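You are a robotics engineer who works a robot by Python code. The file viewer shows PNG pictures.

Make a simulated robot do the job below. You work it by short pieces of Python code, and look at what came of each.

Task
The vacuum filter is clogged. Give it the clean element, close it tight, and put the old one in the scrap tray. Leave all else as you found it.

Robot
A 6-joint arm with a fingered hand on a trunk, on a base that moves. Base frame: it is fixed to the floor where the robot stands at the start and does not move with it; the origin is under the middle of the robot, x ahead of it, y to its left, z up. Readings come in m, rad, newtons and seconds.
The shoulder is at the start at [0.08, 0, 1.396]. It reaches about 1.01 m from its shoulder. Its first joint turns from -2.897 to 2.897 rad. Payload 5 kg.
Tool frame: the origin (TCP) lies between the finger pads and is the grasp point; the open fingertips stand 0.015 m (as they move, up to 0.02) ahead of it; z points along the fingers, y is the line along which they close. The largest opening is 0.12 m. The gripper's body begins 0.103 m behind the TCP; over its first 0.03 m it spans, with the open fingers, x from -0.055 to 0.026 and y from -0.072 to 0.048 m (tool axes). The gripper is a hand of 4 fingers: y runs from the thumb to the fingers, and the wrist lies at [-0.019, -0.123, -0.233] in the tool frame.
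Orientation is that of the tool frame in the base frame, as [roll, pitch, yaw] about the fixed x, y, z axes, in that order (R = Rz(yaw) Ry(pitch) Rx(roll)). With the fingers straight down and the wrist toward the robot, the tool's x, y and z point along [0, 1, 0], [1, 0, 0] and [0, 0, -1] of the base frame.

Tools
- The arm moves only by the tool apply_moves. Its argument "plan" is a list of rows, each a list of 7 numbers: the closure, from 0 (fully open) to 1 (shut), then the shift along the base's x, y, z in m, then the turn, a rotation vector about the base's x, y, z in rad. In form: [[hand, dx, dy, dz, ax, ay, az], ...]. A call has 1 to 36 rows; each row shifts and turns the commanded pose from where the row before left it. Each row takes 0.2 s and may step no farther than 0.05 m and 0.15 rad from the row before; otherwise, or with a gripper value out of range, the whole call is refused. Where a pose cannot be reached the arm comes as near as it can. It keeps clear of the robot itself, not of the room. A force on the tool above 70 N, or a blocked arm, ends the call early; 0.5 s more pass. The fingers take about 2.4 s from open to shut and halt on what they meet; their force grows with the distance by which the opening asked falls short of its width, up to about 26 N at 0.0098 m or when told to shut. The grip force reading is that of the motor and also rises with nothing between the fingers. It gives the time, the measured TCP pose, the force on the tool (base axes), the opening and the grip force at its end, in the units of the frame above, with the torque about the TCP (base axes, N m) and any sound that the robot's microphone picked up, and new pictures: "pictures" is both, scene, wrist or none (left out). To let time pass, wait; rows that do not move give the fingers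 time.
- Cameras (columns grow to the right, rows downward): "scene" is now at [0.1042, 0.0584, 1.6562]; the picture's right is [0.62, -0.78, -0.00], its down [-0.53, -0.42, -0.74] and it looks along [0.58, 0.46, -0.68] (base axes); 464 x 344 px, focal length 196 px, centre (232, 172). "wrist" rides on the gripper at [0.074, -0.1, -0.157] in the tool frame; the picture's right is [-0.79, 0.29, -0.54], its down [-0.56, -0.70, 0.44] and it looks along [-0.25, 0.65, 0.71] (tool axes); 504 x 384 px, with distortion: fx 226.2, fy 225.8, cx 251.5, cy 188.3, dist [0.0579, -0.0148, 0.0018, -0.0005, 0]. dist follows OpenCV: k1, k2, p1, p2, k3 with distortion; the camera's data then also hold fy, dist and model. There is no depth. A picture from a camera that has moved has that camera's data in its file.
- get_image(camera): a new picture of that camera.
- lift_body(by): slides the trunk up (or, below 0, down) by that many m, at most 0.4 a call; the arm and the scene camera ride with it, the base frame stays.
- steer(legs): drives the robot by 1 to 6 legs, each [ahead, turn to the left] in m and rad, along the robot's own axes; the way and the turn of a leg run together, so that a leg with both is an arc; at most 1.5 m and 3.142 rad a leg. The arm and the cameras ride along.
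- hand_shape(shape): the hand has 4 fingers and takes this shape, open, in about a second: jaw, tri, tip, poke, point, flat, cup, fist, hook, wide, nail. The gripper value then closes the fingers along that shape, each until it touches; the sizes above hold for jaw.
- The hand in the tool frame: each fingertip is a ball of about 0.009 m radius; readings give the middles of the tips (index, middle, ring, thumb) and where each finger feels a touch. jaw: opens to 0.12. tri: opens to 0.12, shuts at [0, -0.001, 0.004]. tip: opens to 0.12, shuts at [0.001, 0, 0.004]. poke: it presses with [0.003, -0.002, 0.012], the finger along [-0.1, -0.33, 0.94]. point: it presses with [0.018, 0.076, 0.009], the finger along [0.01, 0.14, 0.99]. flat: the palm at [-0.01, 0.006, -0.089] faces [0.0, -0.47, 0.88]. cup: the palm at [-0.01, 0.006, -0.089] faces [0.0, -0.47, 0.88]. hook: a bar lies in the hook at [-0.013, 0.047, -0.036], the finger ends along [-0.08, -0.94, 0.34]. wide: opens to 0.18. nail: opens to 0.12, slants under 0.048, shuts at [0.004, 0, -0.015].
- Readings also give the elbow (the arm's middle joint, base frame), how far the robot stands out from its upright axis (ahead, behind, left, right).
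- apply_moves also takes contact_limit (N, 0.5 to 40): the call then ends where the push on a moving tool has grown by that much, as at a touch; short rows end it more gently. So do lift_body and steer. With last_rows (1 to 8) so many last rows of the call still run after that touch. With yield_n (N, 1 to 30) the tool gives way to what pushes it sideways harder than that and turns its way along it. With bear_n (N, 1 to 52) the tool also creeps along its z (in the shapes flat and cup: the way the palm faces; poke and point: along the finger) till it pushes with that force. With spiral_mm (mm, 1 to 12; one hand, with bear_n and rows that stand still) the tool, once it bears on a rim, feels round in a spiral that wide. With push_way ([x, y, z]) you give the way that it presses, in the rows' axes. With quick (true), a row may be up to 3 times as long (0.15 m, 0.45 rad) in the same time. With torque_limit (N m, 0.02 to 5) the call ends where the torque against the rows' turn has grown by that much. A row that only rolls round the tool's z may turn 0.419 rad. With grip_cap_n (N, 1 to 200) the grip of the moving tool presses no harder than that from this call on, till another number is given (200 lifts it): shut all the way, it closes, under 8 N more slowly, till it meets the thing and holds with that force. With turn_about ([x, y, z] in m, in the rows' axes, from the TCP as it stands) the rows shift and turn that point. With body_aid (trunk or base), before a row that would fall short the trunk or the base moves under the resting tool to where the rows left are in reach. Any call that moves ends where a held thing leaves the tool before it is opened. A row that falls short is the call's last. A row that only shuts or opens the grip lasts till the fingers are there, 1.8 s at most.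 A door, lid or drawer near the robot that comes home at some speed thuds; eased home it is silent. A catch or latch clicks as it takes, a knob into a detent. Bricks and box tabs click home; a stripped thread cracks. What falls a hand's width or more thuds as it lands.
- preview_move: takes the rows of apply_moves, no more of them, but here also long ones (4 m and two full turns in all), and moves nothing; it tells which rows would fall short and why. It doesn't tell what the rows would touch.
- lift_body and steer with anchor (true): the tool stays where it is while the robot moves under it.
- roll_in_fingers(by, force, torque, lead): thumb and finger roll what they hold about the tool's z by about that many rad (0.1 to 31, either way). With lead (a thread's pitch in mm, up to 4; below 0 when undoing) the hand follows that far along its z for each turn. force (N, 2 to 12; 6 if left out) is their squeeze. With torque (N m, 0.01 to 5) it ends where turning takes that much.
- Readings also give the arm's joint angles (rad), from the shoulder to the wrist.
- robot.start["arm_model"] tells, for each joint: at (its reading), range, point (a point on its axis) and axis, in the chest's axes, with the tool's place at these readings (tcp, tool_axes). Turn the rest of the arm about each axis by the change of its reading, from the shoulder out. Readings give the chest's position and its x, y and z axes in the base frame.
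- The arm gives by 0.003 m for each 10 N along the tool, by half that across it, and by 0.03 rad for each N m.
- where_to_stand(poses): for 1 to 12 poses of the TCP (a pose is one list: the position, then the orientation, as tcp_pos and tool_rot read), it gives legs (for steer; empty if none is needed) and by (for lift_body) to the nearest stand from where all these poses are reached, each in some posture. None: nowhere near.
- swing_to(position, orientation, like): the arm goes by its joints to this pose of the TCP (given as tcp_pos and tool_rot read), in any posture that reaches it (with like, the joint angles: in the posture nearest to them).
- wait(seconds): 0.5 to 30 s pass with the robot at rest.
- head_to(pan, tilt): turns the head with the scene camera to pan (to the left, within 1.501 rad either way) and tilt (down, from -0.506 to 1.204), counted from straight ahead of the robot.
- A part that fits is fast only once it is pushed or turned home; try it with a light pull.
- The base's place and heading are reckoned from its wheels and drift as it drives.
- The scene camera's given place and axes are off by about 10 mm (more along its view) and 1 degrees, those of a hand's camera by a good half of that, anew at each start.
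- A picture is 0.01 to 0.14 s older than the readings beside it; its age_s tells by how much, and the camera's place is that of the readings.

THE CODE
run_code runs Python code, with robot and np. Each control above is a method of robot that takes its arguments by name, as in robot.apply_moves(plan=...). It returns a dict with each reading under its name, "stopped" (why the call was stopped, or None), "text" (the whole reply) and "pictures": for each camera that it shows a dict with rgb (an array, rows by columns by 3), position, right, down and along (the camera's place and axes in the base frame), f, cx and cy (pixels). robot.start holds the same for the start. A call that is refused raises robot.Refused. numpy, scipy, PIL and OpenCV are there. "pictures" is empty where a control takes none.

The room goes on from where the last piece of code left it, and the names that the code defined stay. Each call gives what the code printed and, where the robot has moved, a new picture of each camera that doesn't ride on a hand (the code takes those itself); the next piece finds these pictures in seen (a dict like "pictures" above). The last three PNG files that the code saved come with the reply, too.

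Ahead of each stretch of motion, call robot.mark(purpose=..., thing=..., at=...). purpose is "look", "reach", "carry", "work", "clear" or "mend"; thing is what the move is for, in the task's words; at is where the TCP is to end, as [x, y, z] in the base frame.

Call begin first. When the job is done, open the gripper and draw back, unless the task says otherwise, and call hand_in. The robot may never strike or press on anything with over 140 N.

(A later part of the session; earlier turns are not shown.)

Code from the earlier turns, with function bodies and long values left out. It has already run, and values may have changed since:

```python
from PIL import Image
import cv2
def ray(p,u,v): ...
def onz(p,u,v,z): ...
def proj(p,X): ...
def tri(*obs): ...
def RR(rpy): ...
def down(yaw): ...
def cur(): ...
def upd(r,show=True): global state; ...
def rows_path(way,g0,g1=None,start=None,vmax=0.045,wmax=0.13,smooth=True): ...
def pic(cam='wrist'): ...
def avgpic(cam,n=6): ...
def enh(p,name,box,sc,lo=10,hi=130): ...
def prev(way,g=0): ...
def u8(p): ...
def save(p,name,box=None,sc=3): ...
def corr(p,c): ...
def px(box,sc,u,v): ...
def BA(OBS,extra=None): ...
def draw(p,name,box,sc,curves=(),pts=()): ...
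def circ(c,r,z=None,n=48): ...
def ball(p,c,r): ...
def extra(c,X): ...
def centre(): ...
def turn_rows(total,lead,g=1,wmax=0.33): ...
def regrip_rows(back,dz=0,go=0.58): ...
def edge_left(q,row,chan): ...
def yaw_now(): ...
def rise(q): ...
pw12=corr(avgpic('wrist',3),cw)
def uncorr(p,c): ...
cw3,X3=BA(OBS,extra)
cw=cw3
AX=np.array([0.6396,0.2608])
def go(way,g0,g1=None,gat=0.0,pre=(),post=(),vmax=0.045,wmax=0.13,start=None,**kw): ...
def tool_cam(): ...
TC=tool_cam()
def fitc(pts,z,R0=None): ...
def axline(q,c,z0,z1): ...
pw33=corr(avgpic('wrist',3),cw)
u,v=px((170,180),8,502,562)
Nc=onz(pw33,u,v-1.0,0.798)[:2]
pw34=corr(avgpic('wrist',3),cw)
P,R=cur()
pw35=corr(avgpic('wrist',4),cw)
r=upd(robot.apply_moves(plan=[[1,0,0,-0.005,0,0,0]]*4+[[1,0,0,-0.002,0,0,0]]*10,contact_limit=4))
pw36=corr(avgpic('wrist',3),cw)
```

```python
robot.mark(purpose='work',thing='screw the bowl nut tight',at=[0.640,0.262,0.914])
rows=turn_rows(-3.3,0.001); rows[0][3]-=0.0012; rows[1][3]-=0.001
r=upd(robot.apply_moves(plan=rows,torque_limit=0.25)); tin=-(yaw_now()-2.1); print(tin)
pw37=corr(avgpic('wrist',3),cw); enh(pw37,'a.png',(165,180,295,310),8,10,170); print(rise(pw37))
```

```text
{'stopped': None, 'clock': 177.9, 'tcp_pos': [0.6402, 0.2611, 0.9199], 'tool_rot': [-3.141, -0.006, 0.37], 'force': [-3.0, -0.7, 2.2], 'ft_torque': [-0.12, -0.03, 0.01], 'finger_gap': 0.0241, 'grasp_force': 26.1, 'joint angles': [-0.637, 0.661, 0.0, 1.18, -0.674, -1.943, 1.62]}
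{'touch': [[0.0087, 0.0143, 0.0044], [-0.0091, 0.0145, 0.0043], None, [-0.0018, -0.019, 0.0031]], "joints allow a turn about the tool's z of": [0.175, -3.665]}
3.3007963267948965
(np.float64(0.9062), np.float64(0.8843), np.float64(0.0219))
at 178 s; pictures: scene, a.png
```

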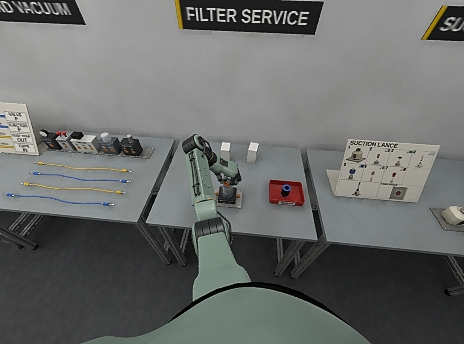

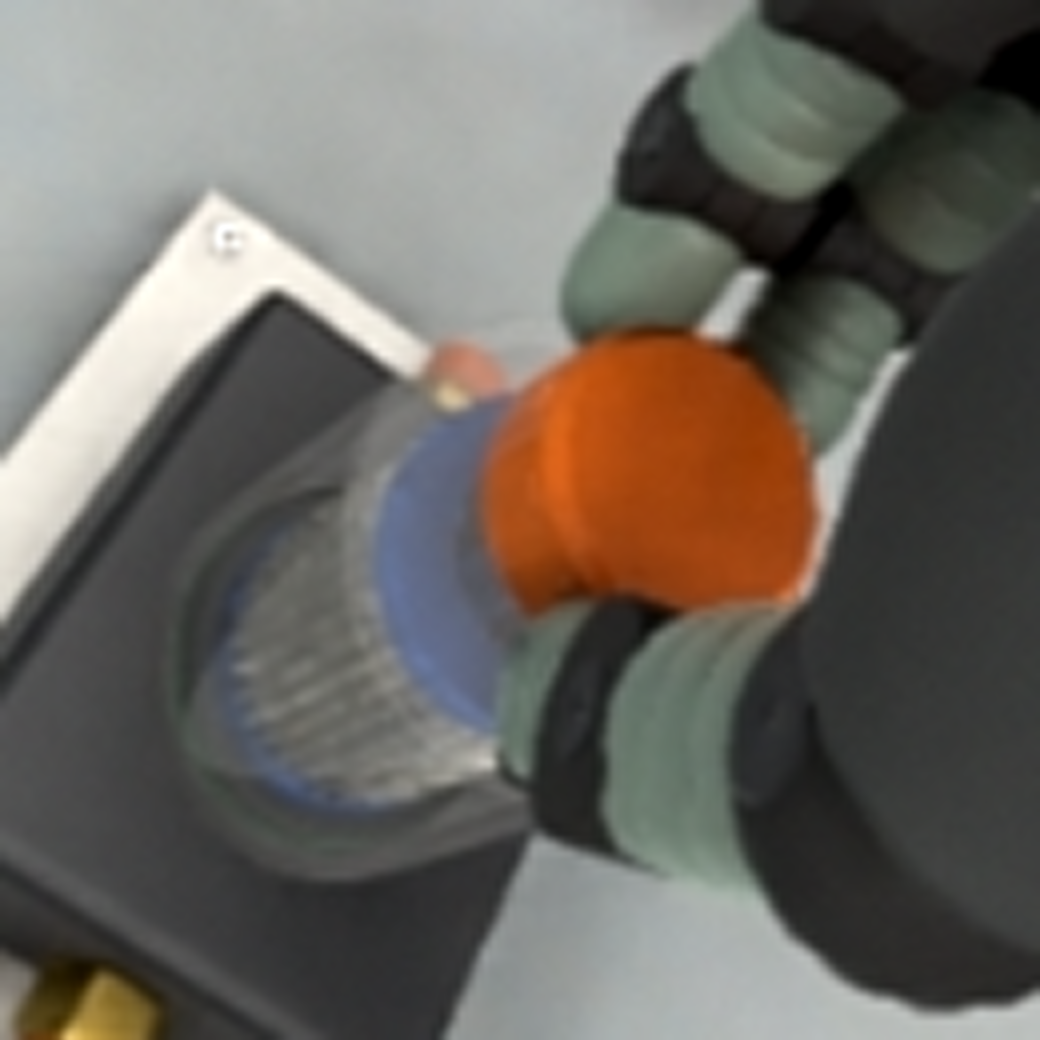

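```python
def stroke_in(dz_up=0.0013,press=0.0013,tl=0.25,ang=3.3):
    global tin
    r=upd(robot.apply_moves(plan=regrip_rows(2.1-yaw_now(),dz_up)),False)
    q=corr(avgpic('wrist',2),cw); print('regrip',r['stopped'],r['tcp_pos'],r['force'],r['finger_gap'],'rise',rise(q), r.get('touch'))
    y0=yaw_now()
    rows=turn_rows(-ang,0.001); rows[0][3]-=press/2; rows[1][3]-=press/2
    r=upd(robot.apply_moves(plan=rows,torque_limit=tl),False); tin+=y0-yaw_now()
    print('turned',round(tin,2),r['stopped'],r['tcp_pos'],r['force'],r['ft_torque'],r['finger_gap'],[l for l in r['text'].split('\n') if 'sound' in l or 'heard' in l])
    return r,q
for i in range(2):
    r,q=stroke_in()
    if r['stopped']: break
enh(q,'a.png',(165,180,295,310),8,10,170)
```

```text
regrip None [0.6402, 0.2621, 0.9187] [-0.1, -0.4, 0.1] 0.03 rise (np.float64(0.9083), np.float64(0.8845), np.float64(0.0238)) [[0.0088, 0.0159, 0.0036], [-0.0091, 0.0162, 0.0036], None, [0.0004, -0.0171, 0.0028]]
turned 6.6 None [0.6392, 0.2607, 0.9174] [-2.9, 0.9, 0.6] [-0.03, 0.0, -0.01] 0.027 []
regrip None [0.6413, 0.2625, 0.9181] [1.2, -1.0, 0.0] 0.0305 rise (np.float64(0.908), np.float64(0.8856), np.float64(0.0224)) [[0.0077, 0.0172, 0.0042], [-0.0077, 0.0164, 0.0045], None, [0.0011, -0.0173, 0.0036]]
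turned 9.9 None [0.6387, 0.2632, 0.9169] [-3.1, 0.3, 2.4] [-0.03, 0.02, 0.03] 0.0275 []
at 196 s; pictures: scene, a.png
```

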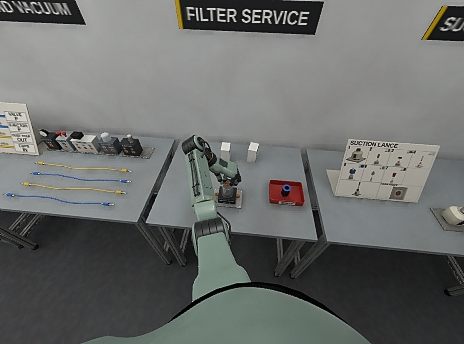

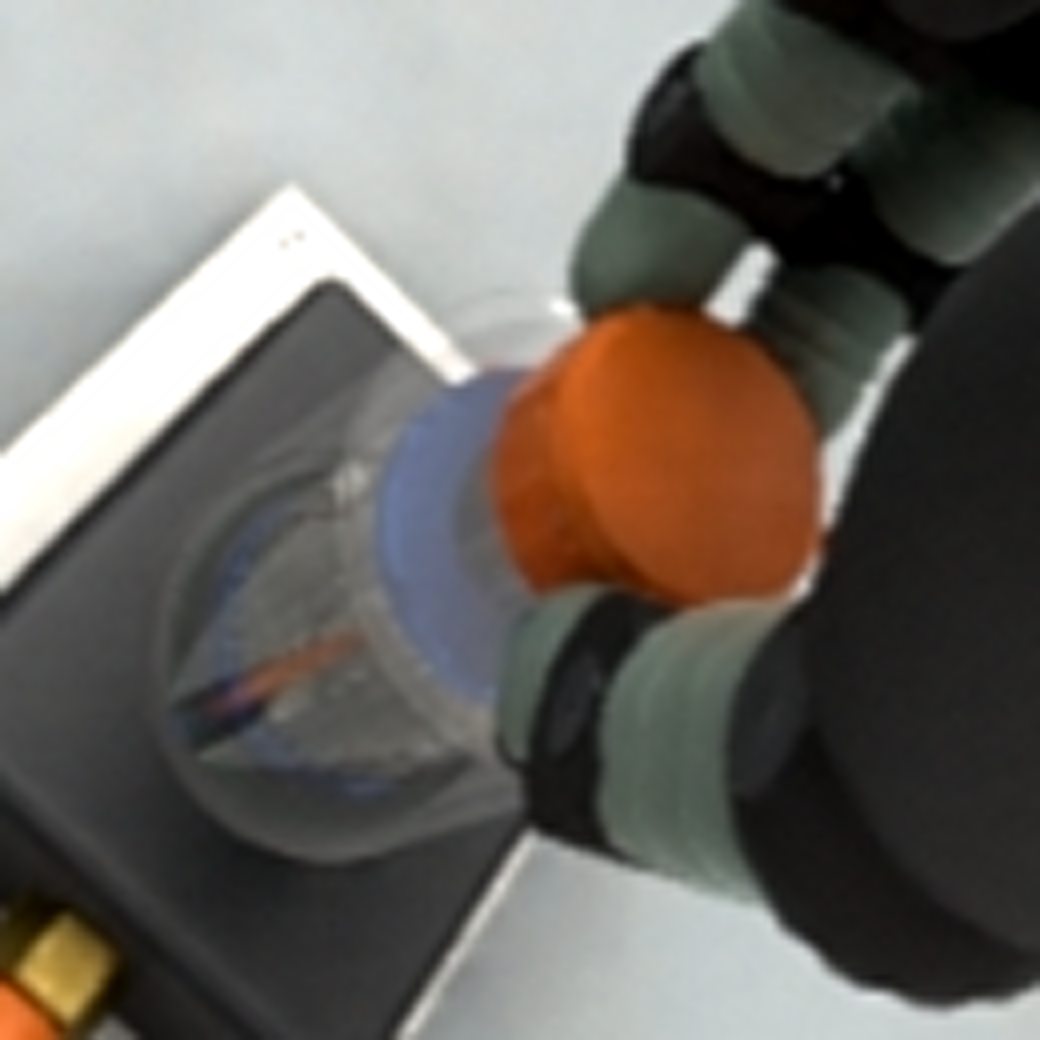

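```python
for i in range(4):
    r,q=stroke_in(dz_up=0.0012,press=0.0012)
    if r['stopped'] or abs(r['ft_torque'][2])>0.12: break
enh(q,'a.png',(165,180,295,310),8,10,170)
```

```text
regrip None [0.6408, 0.2623, 0.916] [-0.8, 1.6, -0.4] 0.0291 rise (np.float64(0.9056), np.float64(0.8833), np.float64(0.0223)) [[0.0092, 0.0169, 0.0053], [-0.0081, 0.0165, 0.0043], None, [0.0, -0.0175, 0.0028]]
turned 13.19 None [0.6384, 0.2624, 0.9147] [-3.2, 1.1, 2.4] [0.04, 0.03, 0.03] 0.0259 []
regrip None [0.6411, 0.2623, 0.9144] [0.4, 0.7, -0.4] 0.0247 rise (np.float64(0.9039), np.float64(0.8824), np.float64(0.0215)) [[0.0085, 0.0155, 0.0049], [-0.0088, 0.0149, 0.0061], None, [-0.0002, -0.0182, 0.0025]]
turned 16.49 None [0.6389, 0.2602, 0.9146] [-6.3, -2.7, 2.0] [-0.04, 0.01, 0.06] 0.0237 []
regrip None [0.6411, 0.2623, 0.9136] [0.2, 0.4, 0.4] 0.0302 rise (np.float64(0.9039), np.float64(0.8829), np.float64(0.021)) [[0.0074, 0.0158, 0.0048], [-0.0084, 0.0164, 0.0036], None, [0.0, -0.0186, 0.0029]]
turned 19.8 None [0.6405, 0.2623, 0.9136] [-3.2, 0.8, 1.0] [0.02, 0.02, 0.03] 0.0253 []
regrip None [0.6401, 0.2614, 0.9117] [0.3, -0.1, -0.6] 0.026 rise (np.float64(0.9051), np.float64(0.8848), np.float64(0.0203)) [[0.0085, 0.0168, 0.0054], [-0.0089, 0.0166, 0.006], None, [0.0014, -0.0163, 0.0036]]
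turned 23.1 None [0.6399, 0.2631, 0.9121] [-2.9, 1.4, 3.2] [0.0, 0.07, 0.03] 0.0243 []
at 232 s; pictures: scene, a.png
```

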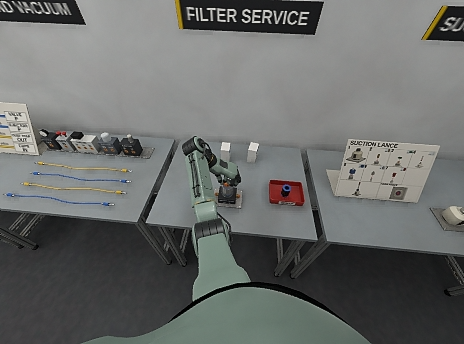

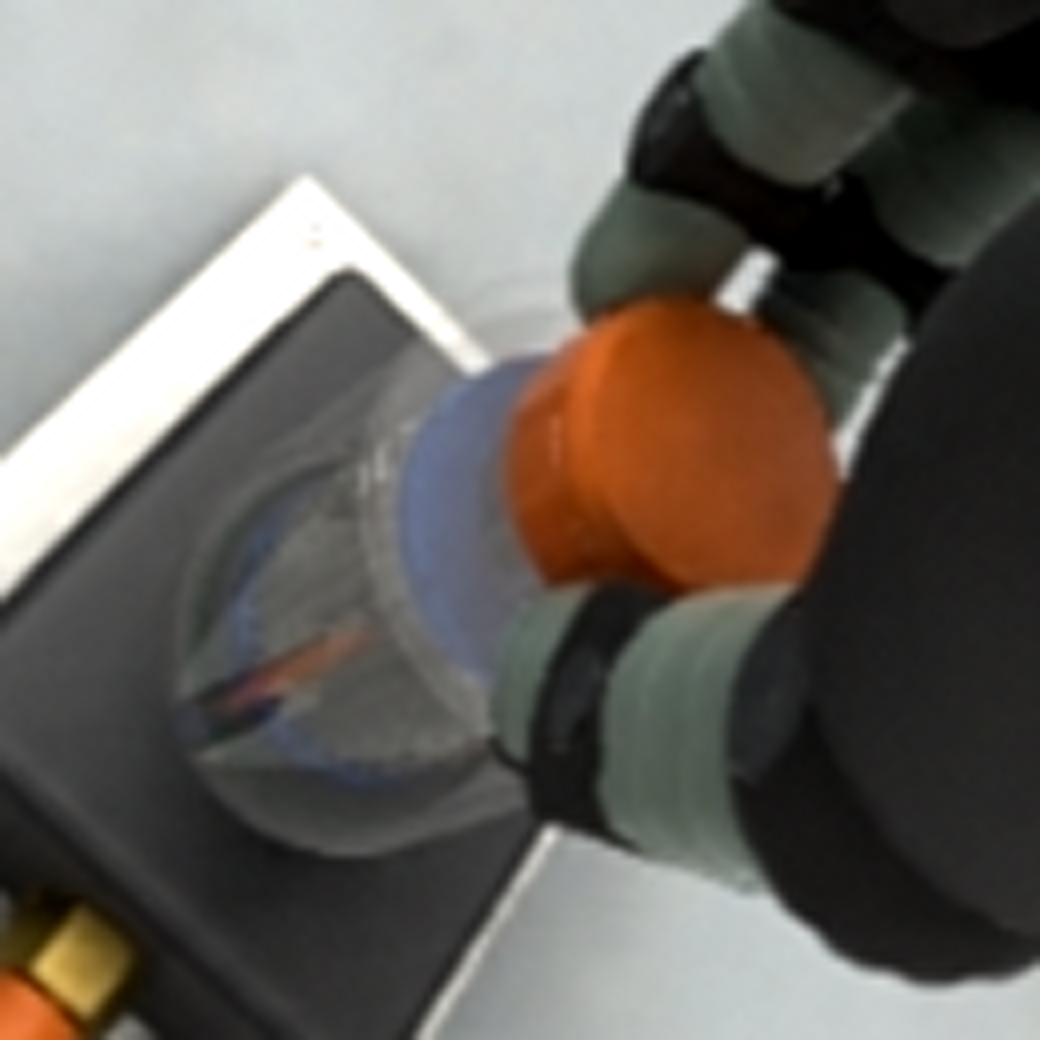

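```python
def stroke_slow(dz_up,tl,ang=3.3,w=0.2):
    global tin
    r=upd(robot.apply_moves(plan=regrip_rows(2.1-yaw_now(),dz_up)),False)
    q=corr(avgpic('wrist',2),cw); print('regrip',r['stopped'],r['tcp_pos'],r['force'],r['finger_gap'],'rise',rise(q), r.get('touch'))
    y0=yaw_now()
    rows=turn_rows(-ang,0.001,wmax=w)
    r=upd(robot.apply_moves(plan=rows,torque_limit=tl)); tin+=y0-yaw_now(); print('turned',tin)
    return r,q
r,q=stroke_slow(0.0042,0.3)
pw38=corr(avgpic('wrist',3),cw); enh(pw38,'a.png',(165,180,295,310),8,10,170); print(rise(pw38))
```

```text
regrip None [0.6414, 0.2613, 0.9135] [-0.2, 0.0, 0.1] 0.0263 rise (np.float64(0.9032), np.float64(0.8841), np.float64(0.0191)) [[0.0079, 0.0165, 0.0042], [-0.0075, 0.0159, 0.0037], None, [0.0006, -0.0187, 0.0031]]
{'stopped': None, 'clock': 242.6, 'tcp_pos': [0.6419, 0.2614, 0.9134], 'tool_rot': [3.141, -0.003, 0.375], 'force': [1.1, -0.2, -0.3], 'ft_torque': [-0.03, 0.0, 0.22], 'finger_gap': 0.0243, 'grasp_force': 25.7, 'joint angles': [-0.639, 0.661, 0.0, 1.166, -0.67, -1.932, 1.623]}
{'touch': [[0.0082, 0.0146, 0.0056], [-0.0098, 0.0156, 0.0036], None, [-0.0016, -0.0182, 0.0033]], "joints allow a turn about the tool's z of": [0.175, -3.665]}
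turned 26.388093477052
(np.float64(0.9041), np.float64(0.8868), np.float64(0.0173))
at 243 s; pictures: scene, a.png
```

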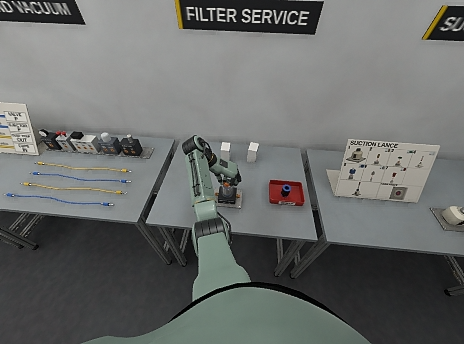

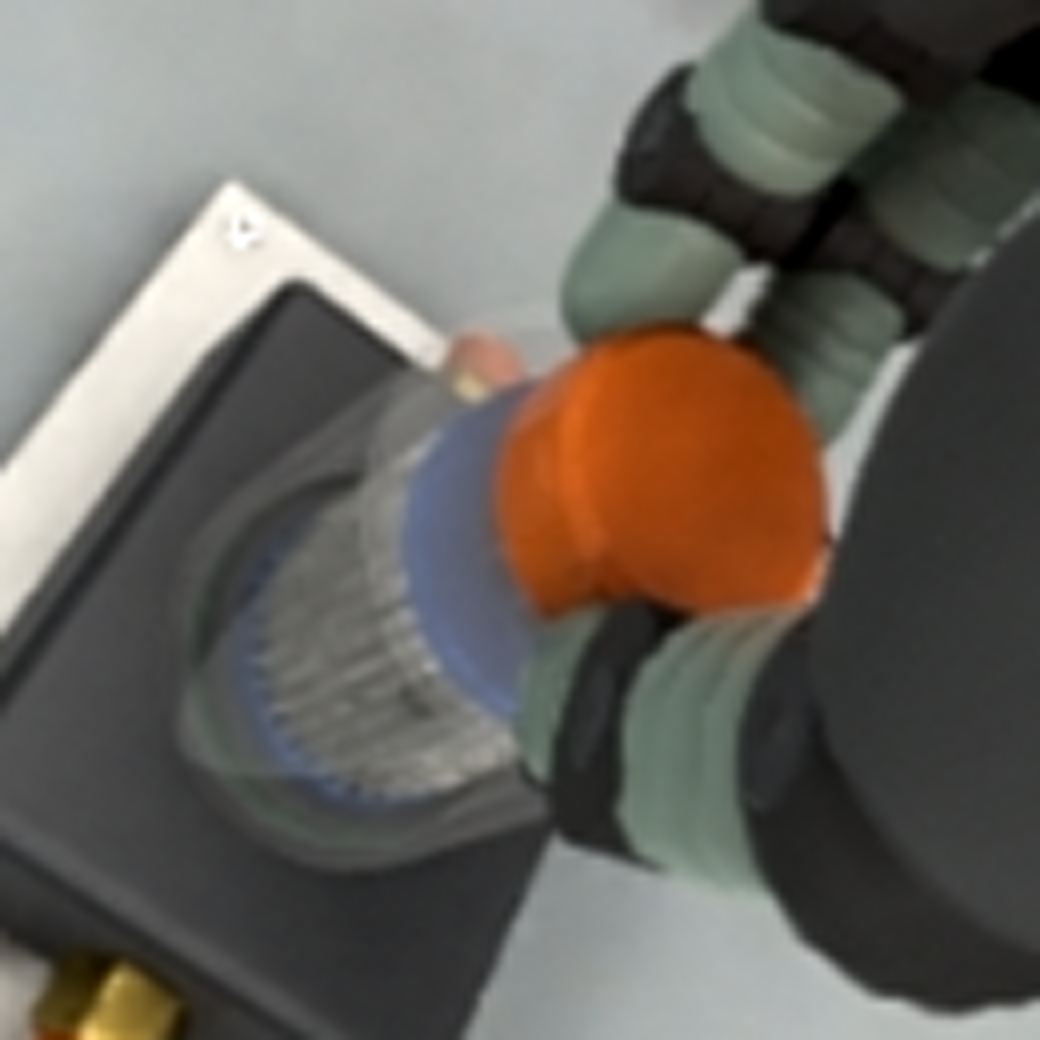

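```python
r=upd(robot.apply_moves(plan=regrip_rows(0.5-yaw_now(),0.001)+[[1,0,0,0,0,0,0]]))
pwa=corr(avgpic('wrist',3),cw); y0=yaw_now()
r=upd(robot.apply_moves(plan=[[1,0,0,0,0,0,-0.06]]*16,torque_limit=0.45)); print(y0-yaw_now(), r['fingertips']); print(r['text'])
pwb=corr(avgpic('wrist',3),cw)
enh(pwa,'a.png',(195,190,295,290),10,10,170);enh(pwb,'b.png',(195,190,295,290),10,10,170)
```

```text
{'stopped': None, 'clock': 247.7, 'tcp_pos': [0.6409, 0.2617, 0.9139], 'tool_rot': [-3.138, -0.003, 2.063], 'force': [1.0, 0.2, 0.2], 'ft_torque': [0.03, -0.08, 0.01], 'finger_gap': 0.0257, 'grasp_force': 25.9, 'joint angles': [-0.384, 0.354, 0.0, 1.689, 0.07, -1.405, -0.098]}
{'mean force': [0.34, 0.23, 0.47], 'touch': [[0.0089, 0.0157, 0.0046], [-0.0081, 0.0162, 0.0042], None, [0.0006, -0.0185, 0.0029]], "joints allow a turn about the tool's z of": [1.92, -2.094]}
{'stopped': None, 'clock': 254.9, 'tcp_pos': [0.6426, 0.2638, 0.9159], 'tool_rot': [3.139, -0.008, 1.115], 'force': [1.4, 5.2, -0.7], 'ft_torque': [-0.05, -0.03, 0.47], 'finger_gap': 0.0237, 'grasp_force': 26.0, 'joint angles': [-0.593, 0.433, 0.0, 1.566, -0.546, -1.621, 0.916]}
{'touch': [[0.0078, 0.0142, 0.0042], [-0.0088, 0.016, 0.0048], None, [0.0016, -0.018, 0.0032]], "joints allow a turn about the tool's z of": [0.873, -2.967]}
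0.948 [[0.0111, 0.0185, 0.0035], [-0.011, 0.0207, 0.0045], [-0.0329, -0.0046, -0.0771], [0.0022, -0.025, 0.0027]]
clock: 254.9
tcp_pos: [0.6426, 0.2638, 0.9159]
tool_rot: [3.139, -0.008, 1.115]
force: [1.4, 5.2, -0.7]
ft_torque: [-0.05, -0.03, 0.47]
finger_gap: 0.0237
grasp_force: 26.0
shape: tri
fingertips: [[0.0111, 0.0185, 0.0035], [-0.011, 0.0207, 0.0045], [-0.0329, -0.0046, -0.0771], [0.0022, -0.025, 0.0027]]
touch: [[0.0078, 0.0142, 0.0042], [-0.0088, 0.016, 0.0048], -, [0.0016, -0.018, 0.0032]]
joint angles: [-0.593, 0.433, 0.0, 1.566, -0.546, -1.621, 0.916]
elbow: [0.2538, 0.1152, 1.0422]
joints allow a turn about the tool's z of: [0.873, -2.967]
trunk travel left (down, up): [-0.675, 0.165]
robot x, y, heading: [-0.0011, 0.0012, 0.002]
stands out: [0.702, 0.296, 0.399, 0.338]
chest position: [0.0007, 0.0012, 1.396]
chest axes: [[1.0, 0.0002, -0.0005], [-0.0002, 1.0, -0.001], [0.0005, 0.001, 1.0]]
head pan, tilt: [0.401, 0.848]
at 255 s; pictures: scene, a.png, b.png
```

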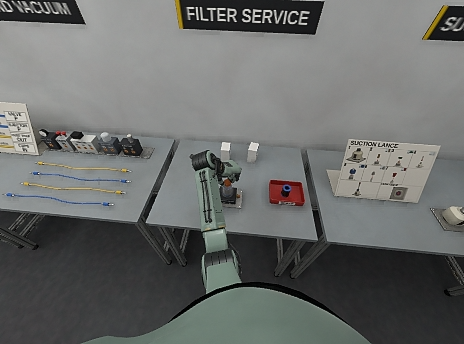

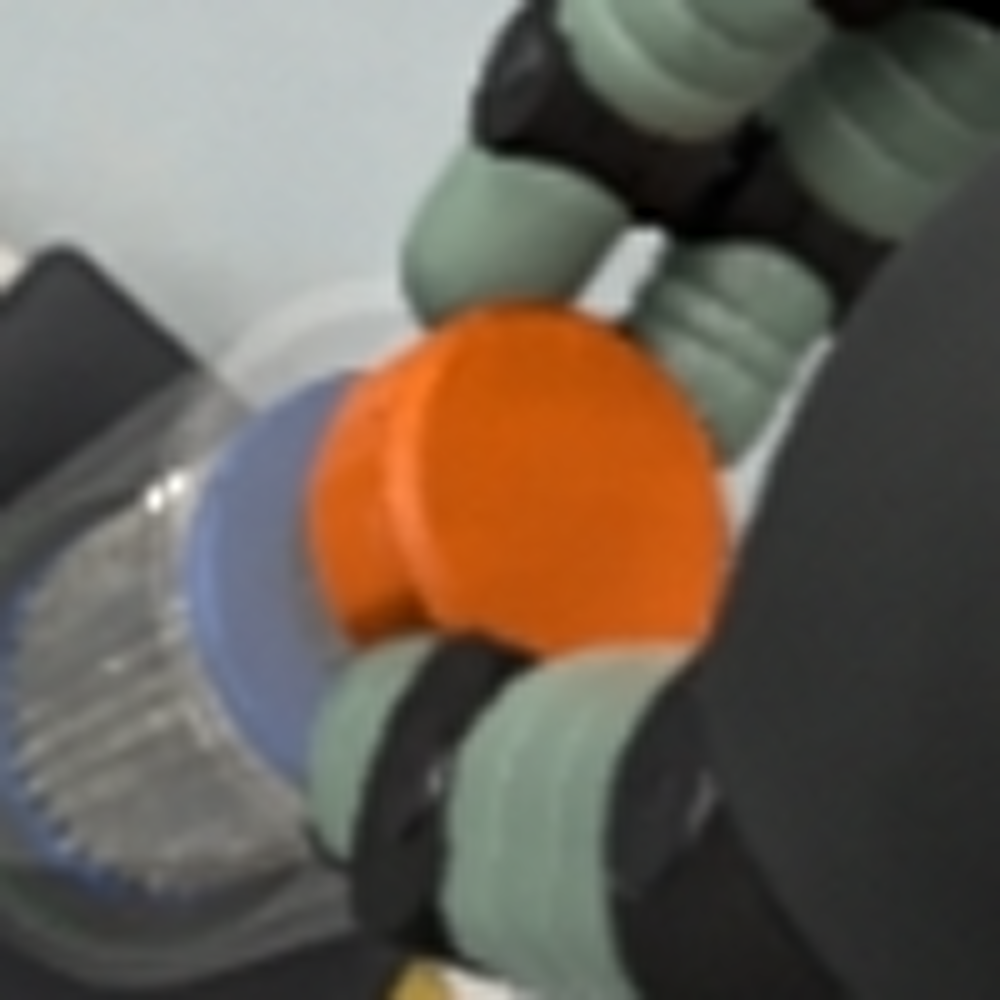

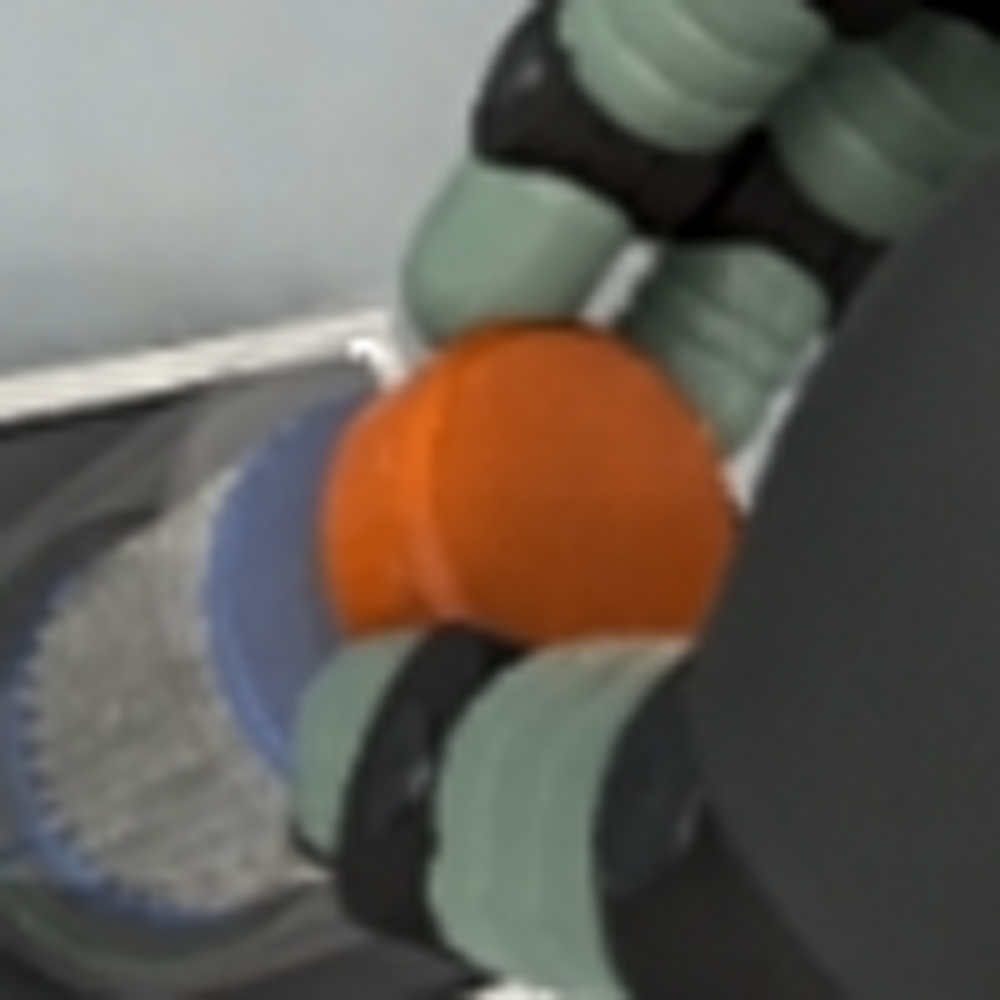

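```python
pwb=corr(avgpic('wrist',10),cw)
def unwrap(q):
    a=q['rgb'].astype(np.float32); o=(a[...,0]-a[...,2])
    o=o/np.percentile(o[225:250,235:260],50)
    # fit top rim centre from far silhouette
    ths=np.radians(np.arange(-180,180,2)); c=np.array([0.0,-0.002]); ztop=-0.0005
    rs=np.linspace(0.013,0.022,46)
    def prof(c):
        out=[]
        for t in ths:
            X=np.stack([c[0]+rs*np.cos(t),c[1]+rs*np.sin(t),np.full_like(rs,ztop)],1)
            uv=proj(TC,X).astype(np.float32)
            out.append(cv2.remap(a,uv[:,0][None],uv[:,1][None],cv2.INTER_CUBIC)[0])
        return np.array(out)
    return prof(c).transpose(1,0,2)
def side(q):
    a=q['rgb'].astype(np.float32)
    ths=np.radians(np.arange(-120,40,1.0)); zs=np.linspace(-0.001,0.016,35)
    X=np.array([[0.0175*np.cos(t),-0.002+0.0175*np.sin(t),z] for z in zs for t in ths])
    uv=proj(TC,X).astype(np.float32).reshape(len(zs),len(ths),2)
    return cv2.remap(a,uv[...,0],uv[...,1],cv2.INTER_CUBIC)
ims=[cv2.resize(unwrap(q),(1440,230),interpolation=cv2.INTER_CUBIC) for q in (pwa,pwb)]
Image.fromarray(np.clip(np.vstack(ims)*1.5,0,255).astype(np.uint8)).save('a.png')
ims=[]
for q in (pwa,pwb):
    s=side(q).mean(2); s=s-cv2.GaussianBlur(s,(0,0),sigmaX=12,sigmaY=0.1); ims.append(cv2.resize(s*18+128,(1280,280),interpolation=cv2.INTER_CUBIC))
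Image.fromarray(np.clip(np.vstack(ims),0,255).astype(np.uint8)).save('b.png')
```

```text
at 255 s; pictures: a.png, b.png
```

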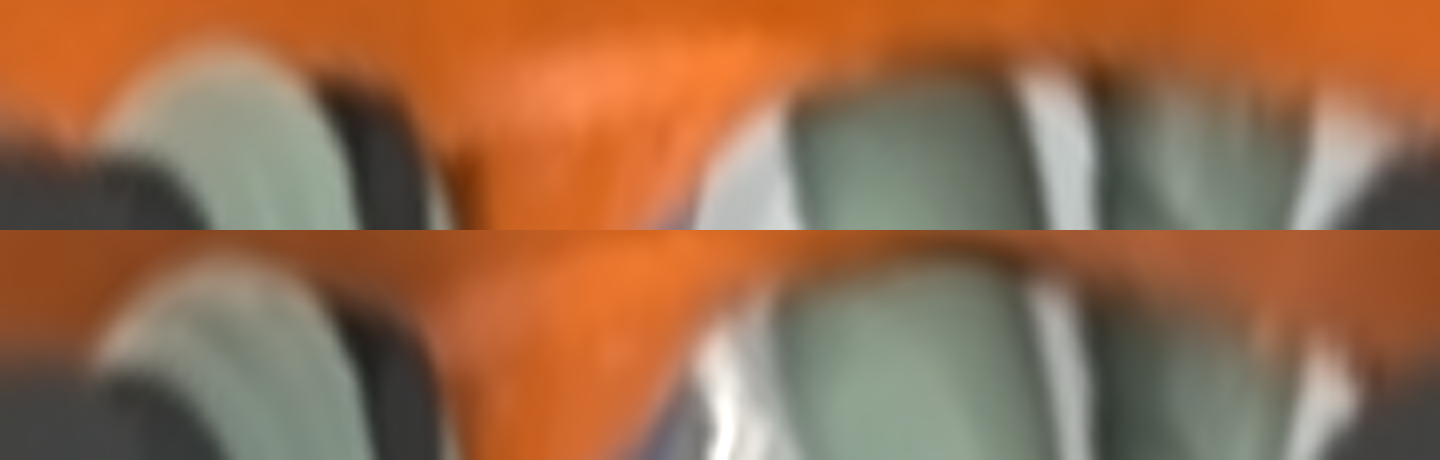

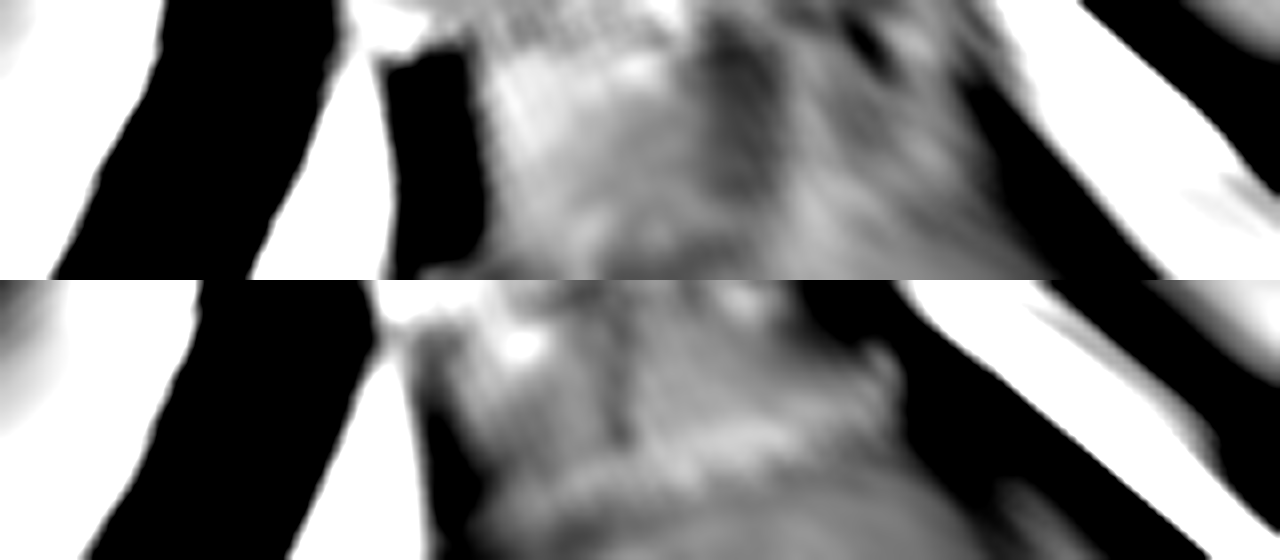

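```python
y0=yaw_now()
r=upd(robot.apply_moves(plan=[[1,0,0,0,0,0,-0.04]]*4+[[1,0,0,0,0,0,0]]*2,torque_limit=0.15)); print(y0-yaw_now(), r['fingertips']); print([l for l in r['text'].split('\n') if 'ound' in l])
pwc=corr(avgpic('wrist',10),cw)
ims=[]
for q in (pwb,pwc):
    s=side(q).mean(2); s=s-cv2.GaussianBlur(s,(0,0),sigmaX=12,sigmaY=0.1); ims.append(cv2.resize(s*18+128,(1280,280),interpolation=cv2.INTER_CUBIC))
Image.fromarray(np.clip(np.vstack(ims),0,255).astype(np.uint8)).save('b.png')
enh(pwc,'a.png',(195,190,295,290),10,10,170)
```

```text
{'stopped': None, 'clock': 256.2, 'tcp_pos': [0.6432, 0.2643, 0.9148], 'tool_rot': [3.14, -0.009, 0.958], 'force': [3.5, 9.7, 0.3], 'ft_torque': [-0.02, -0.01, 0.37], 'finger_gap': 0.0241, 'grasp_force': 26.1, 'joint angles': [-0.614, 0.478, 0.0, 1.494, -0.604, -1.689, 1.07]}
{'mean force': [4.37, 8.07, 0.09], 'touch': [[0.0062, 0.0133, 0.0029], [-0.0098, 0.0152, 0.0052], None, [0.0023, -0.0177, 0.0026]], "joints allow a turn about the tool's z of": [0.698, -3.142]}
0.15700000000000003 [[0.0112, 0.0179, 0.0042], [-0.0126, 0.0219, 0.0052], [-0.0329, -0.0046, -0.0771], [0.0029, -0.024, 0.0033]]
[]
at 256 s; pictures: scene, b.png, a.png
```

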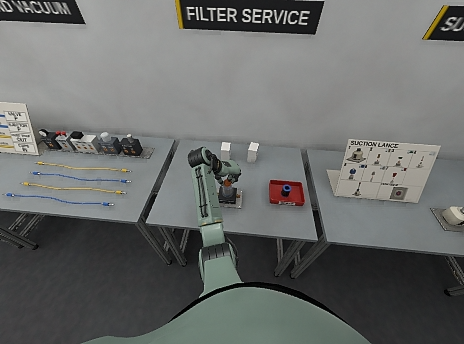

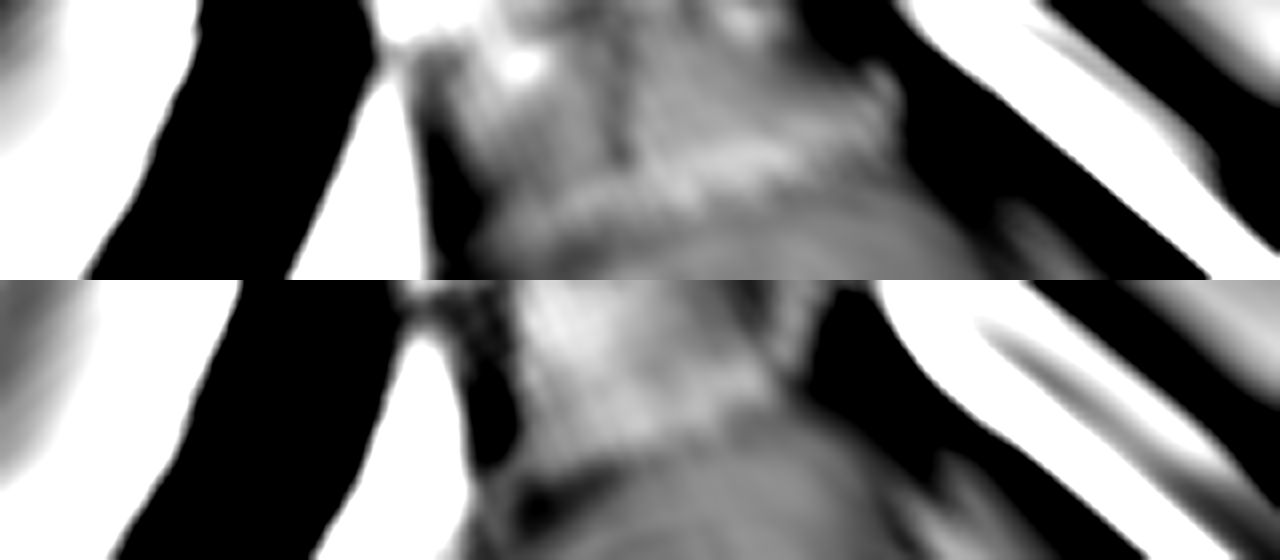

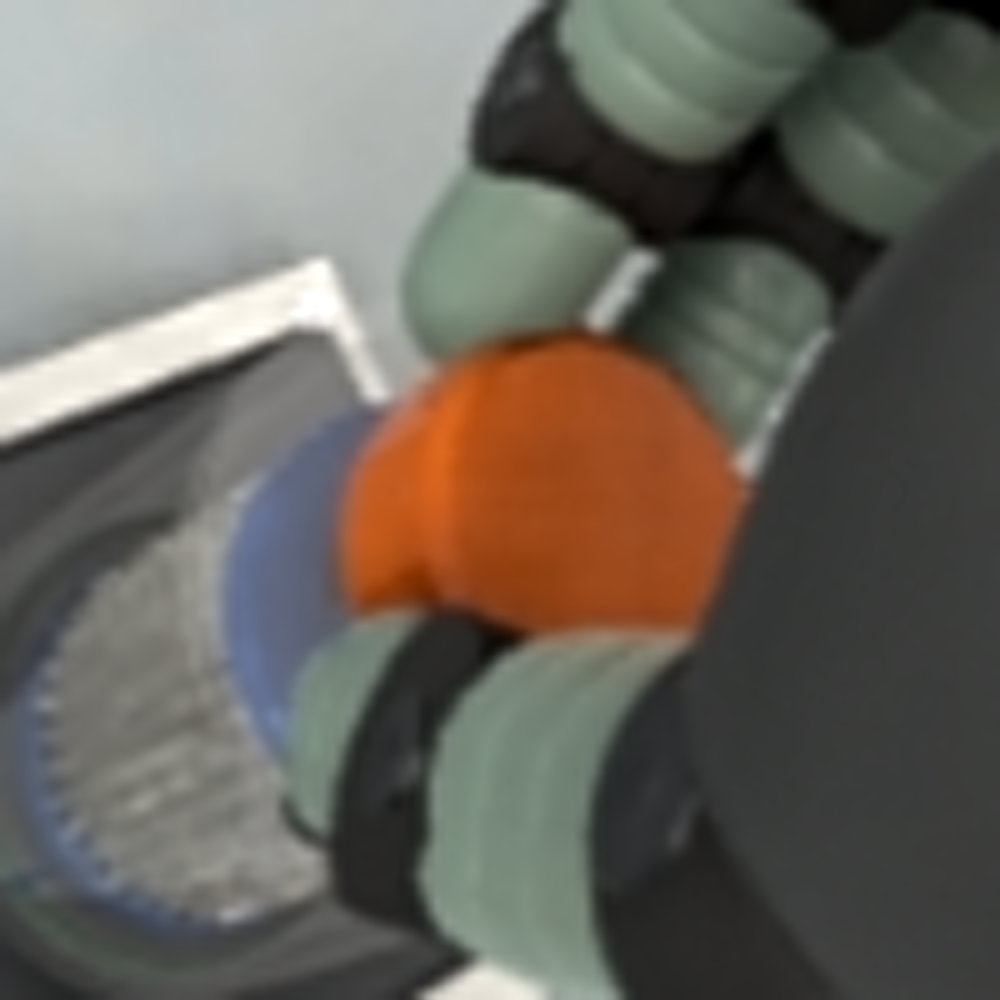

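```python
tgt=[0.55,0.10,0.98]
robot.mark(purpose='clear',thing='vacuum filter',at=tgt)
upd(robot.apply_moves(plan=[[0.5,0,0,0,0,0,0]]),False)
P,R=cur()
r=go([([P[0],P[1],0.98],down(-0.45)),(tgt,down(0.3))],0.5,0.0,0.25,pictures='scene'); print(r['text'])
pf=corr(avgpic('wrist',6),cw); save(pf,'a.png',None,2.5)
ps=avgpic('scene',4); save(ps,'b.png',(140,130,330,250),7)
```

```text
{'stopped': None, 'clock': 261.2, 'tcp_pos': [0.5489, 0.0967, 0.9812], 'tool_rot': [-3.139, 0.005, 1.843], 'force': [0.4, -0.4, -0.2], 'ft_torque': [0.0, 0.01, 0.03], 'finger_gap': 0.1151, 'grasp_force': 0.0, 'joint angles': [-0.126, 0.138, 0.0, 2.232, 0.086, -1.73, -0.105]}
{"joints allow a turn about the tool's z of": [1.047, -1.047]}
clock: 261.2
tcp_pos: [0.5489, 0.0967, 0.9812]
tool_rot: [-3.139, 0.005, 1.843]
force: [0.4, -0.4, -0.2]
ft_torque: [0.0, 0.01, 0.03]
finger_gap: 0.1151
grasp_force: 0.0
shape: tri
fingertips: [[0.0119, 0.068, 0.0037], [-0.0099, 0.0691, 0.005], [-0.0322, -0.0086, -0.0655], [-0.0006, -0.0686, 0.0021]]
joint angles: [-0.126, 0.138, 0.0, 2.232, 0.086, -1.73, -0.105]
elbow: [0.174, 0.0105, 0.9999]
joints allow a turn about the tool's z of: [1.047, -1.047]
trunk travel left (down, up): [-0.675, 0.165]
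robot x, y, heading: [-0.0011, 0.0012, 0.002]
stands out: [0.644, 0.296, 0.338, 0.338]
chest position: [0.0006, -0.0001, 1.3959]
chest axes: [[1.0, 0.0001, 0.0], [-0.0001, 1.0, 0.0], [0.0, 0.0, 1.0]]
head pan, tilt: [0.401, 0.848]
at 261 s; pictures: scene, a.png, b.png
```

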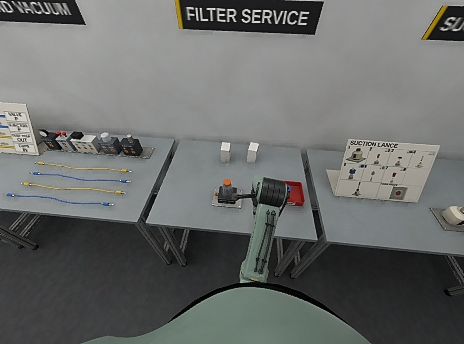

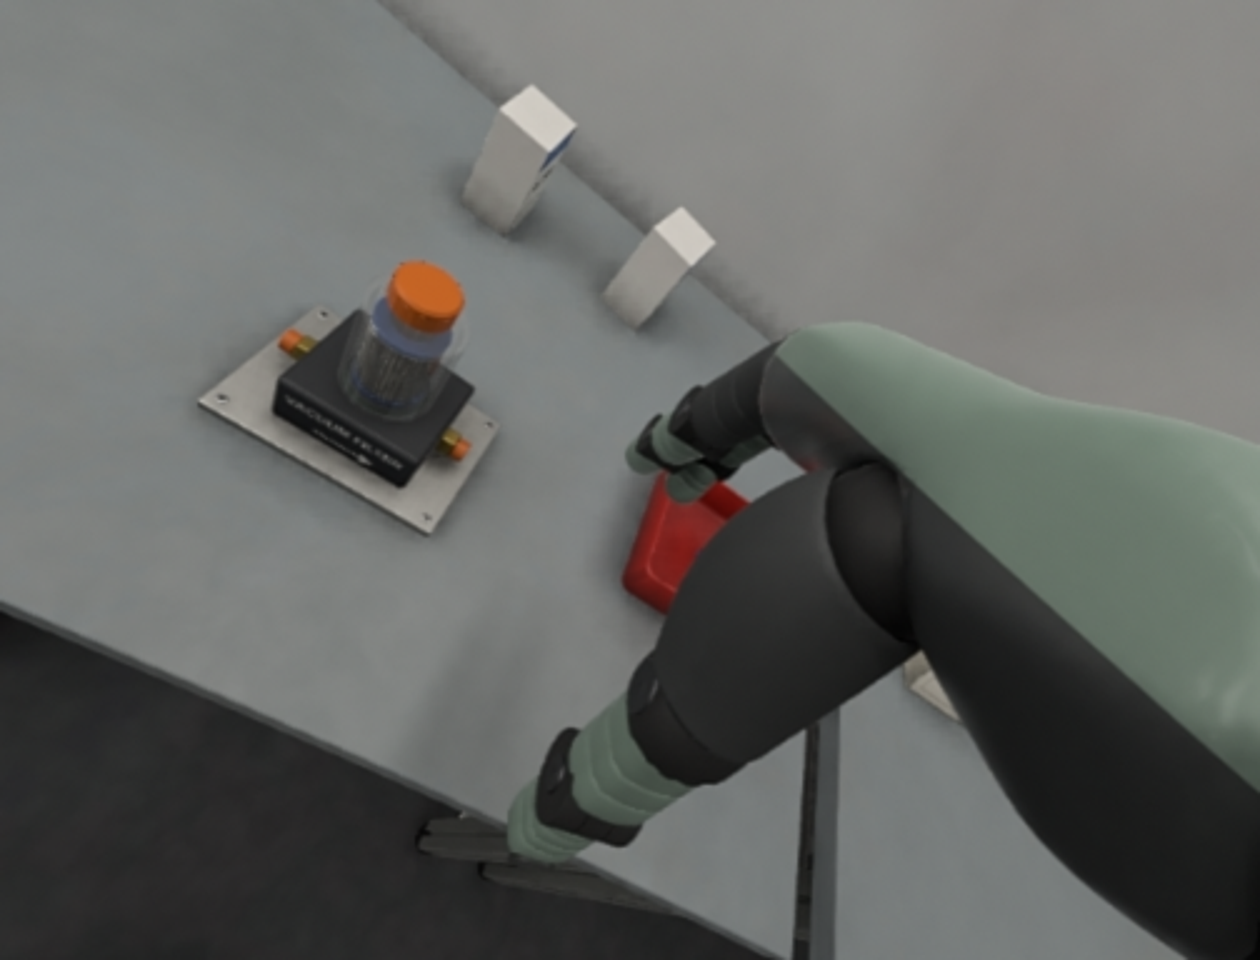

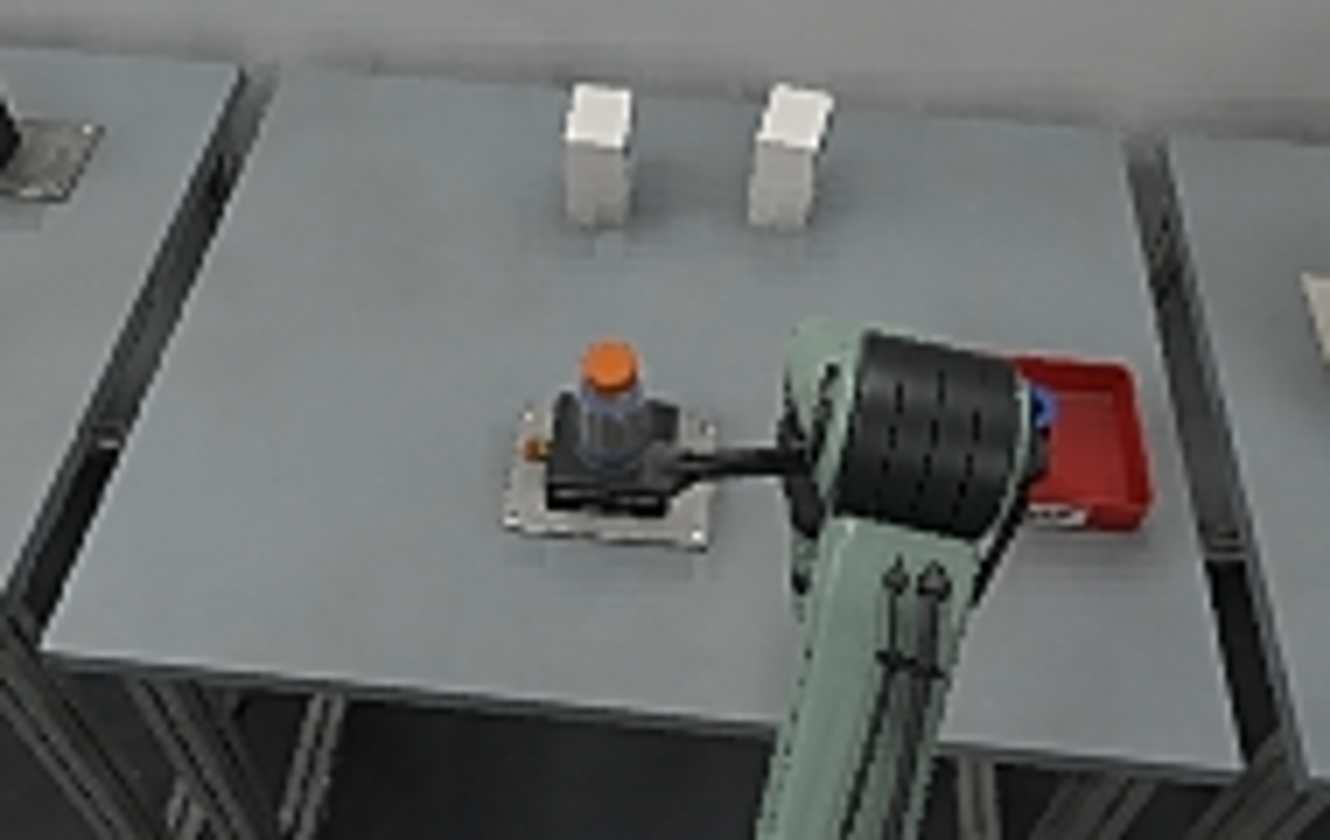

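```python
draw(pf,'a.png',(105,90,205,200),10,[circ(AX,0.0175,0.914),circ(AX,0.029,0.826)],[X3['BL'],X3['BR']])
save(pf,'b.png',(105,90,205,200),10)
```

```text
at 261 s; pictures: a.png, b.png
```

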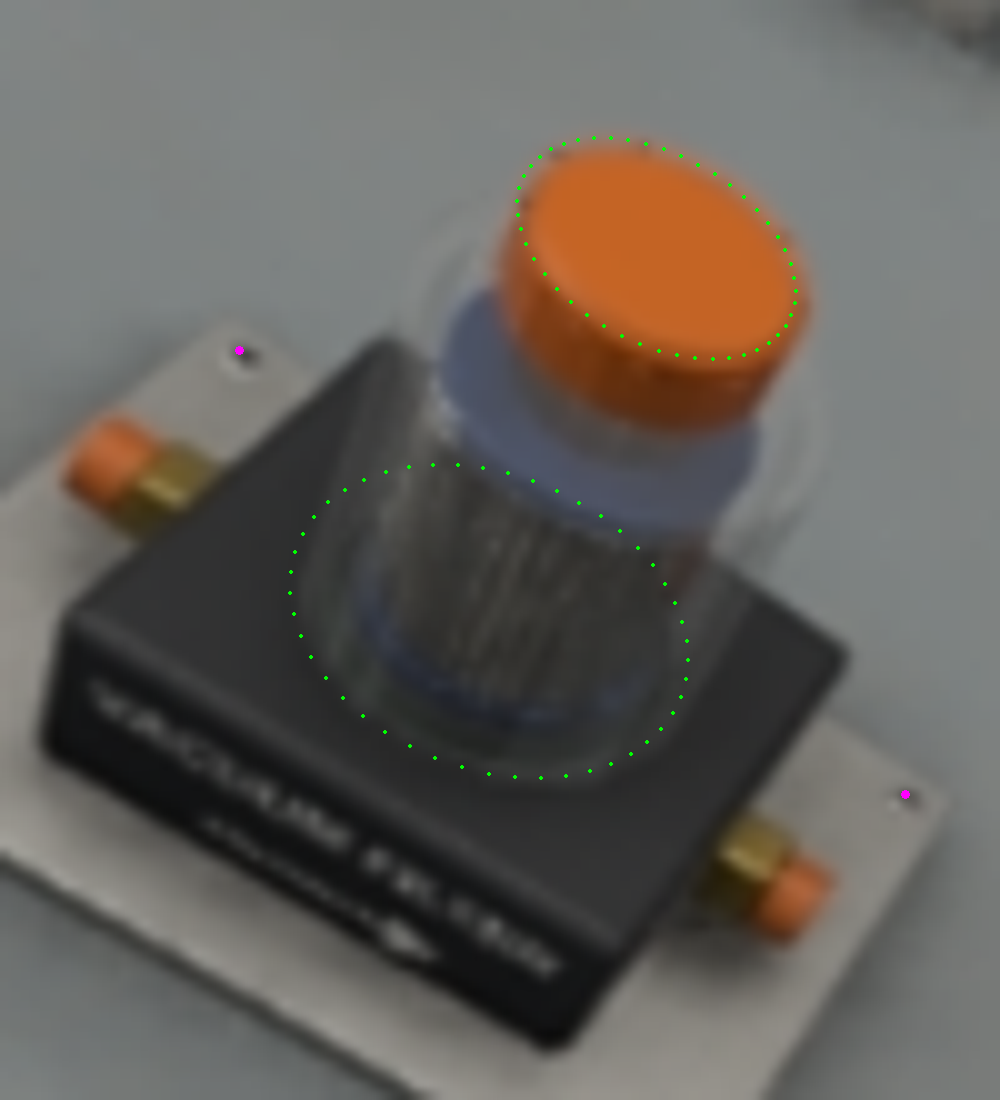

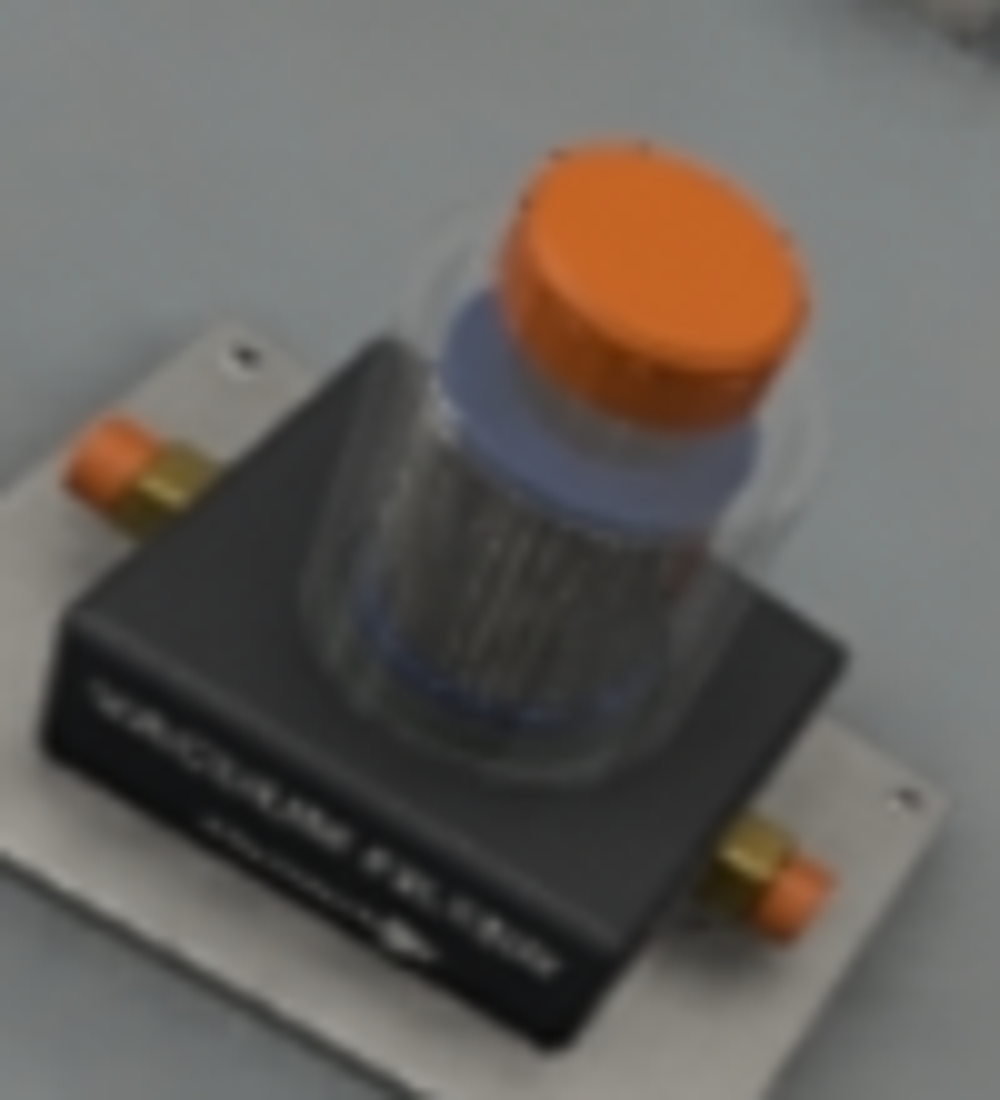

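Request:
hand_in()

```text
Handed in.
```

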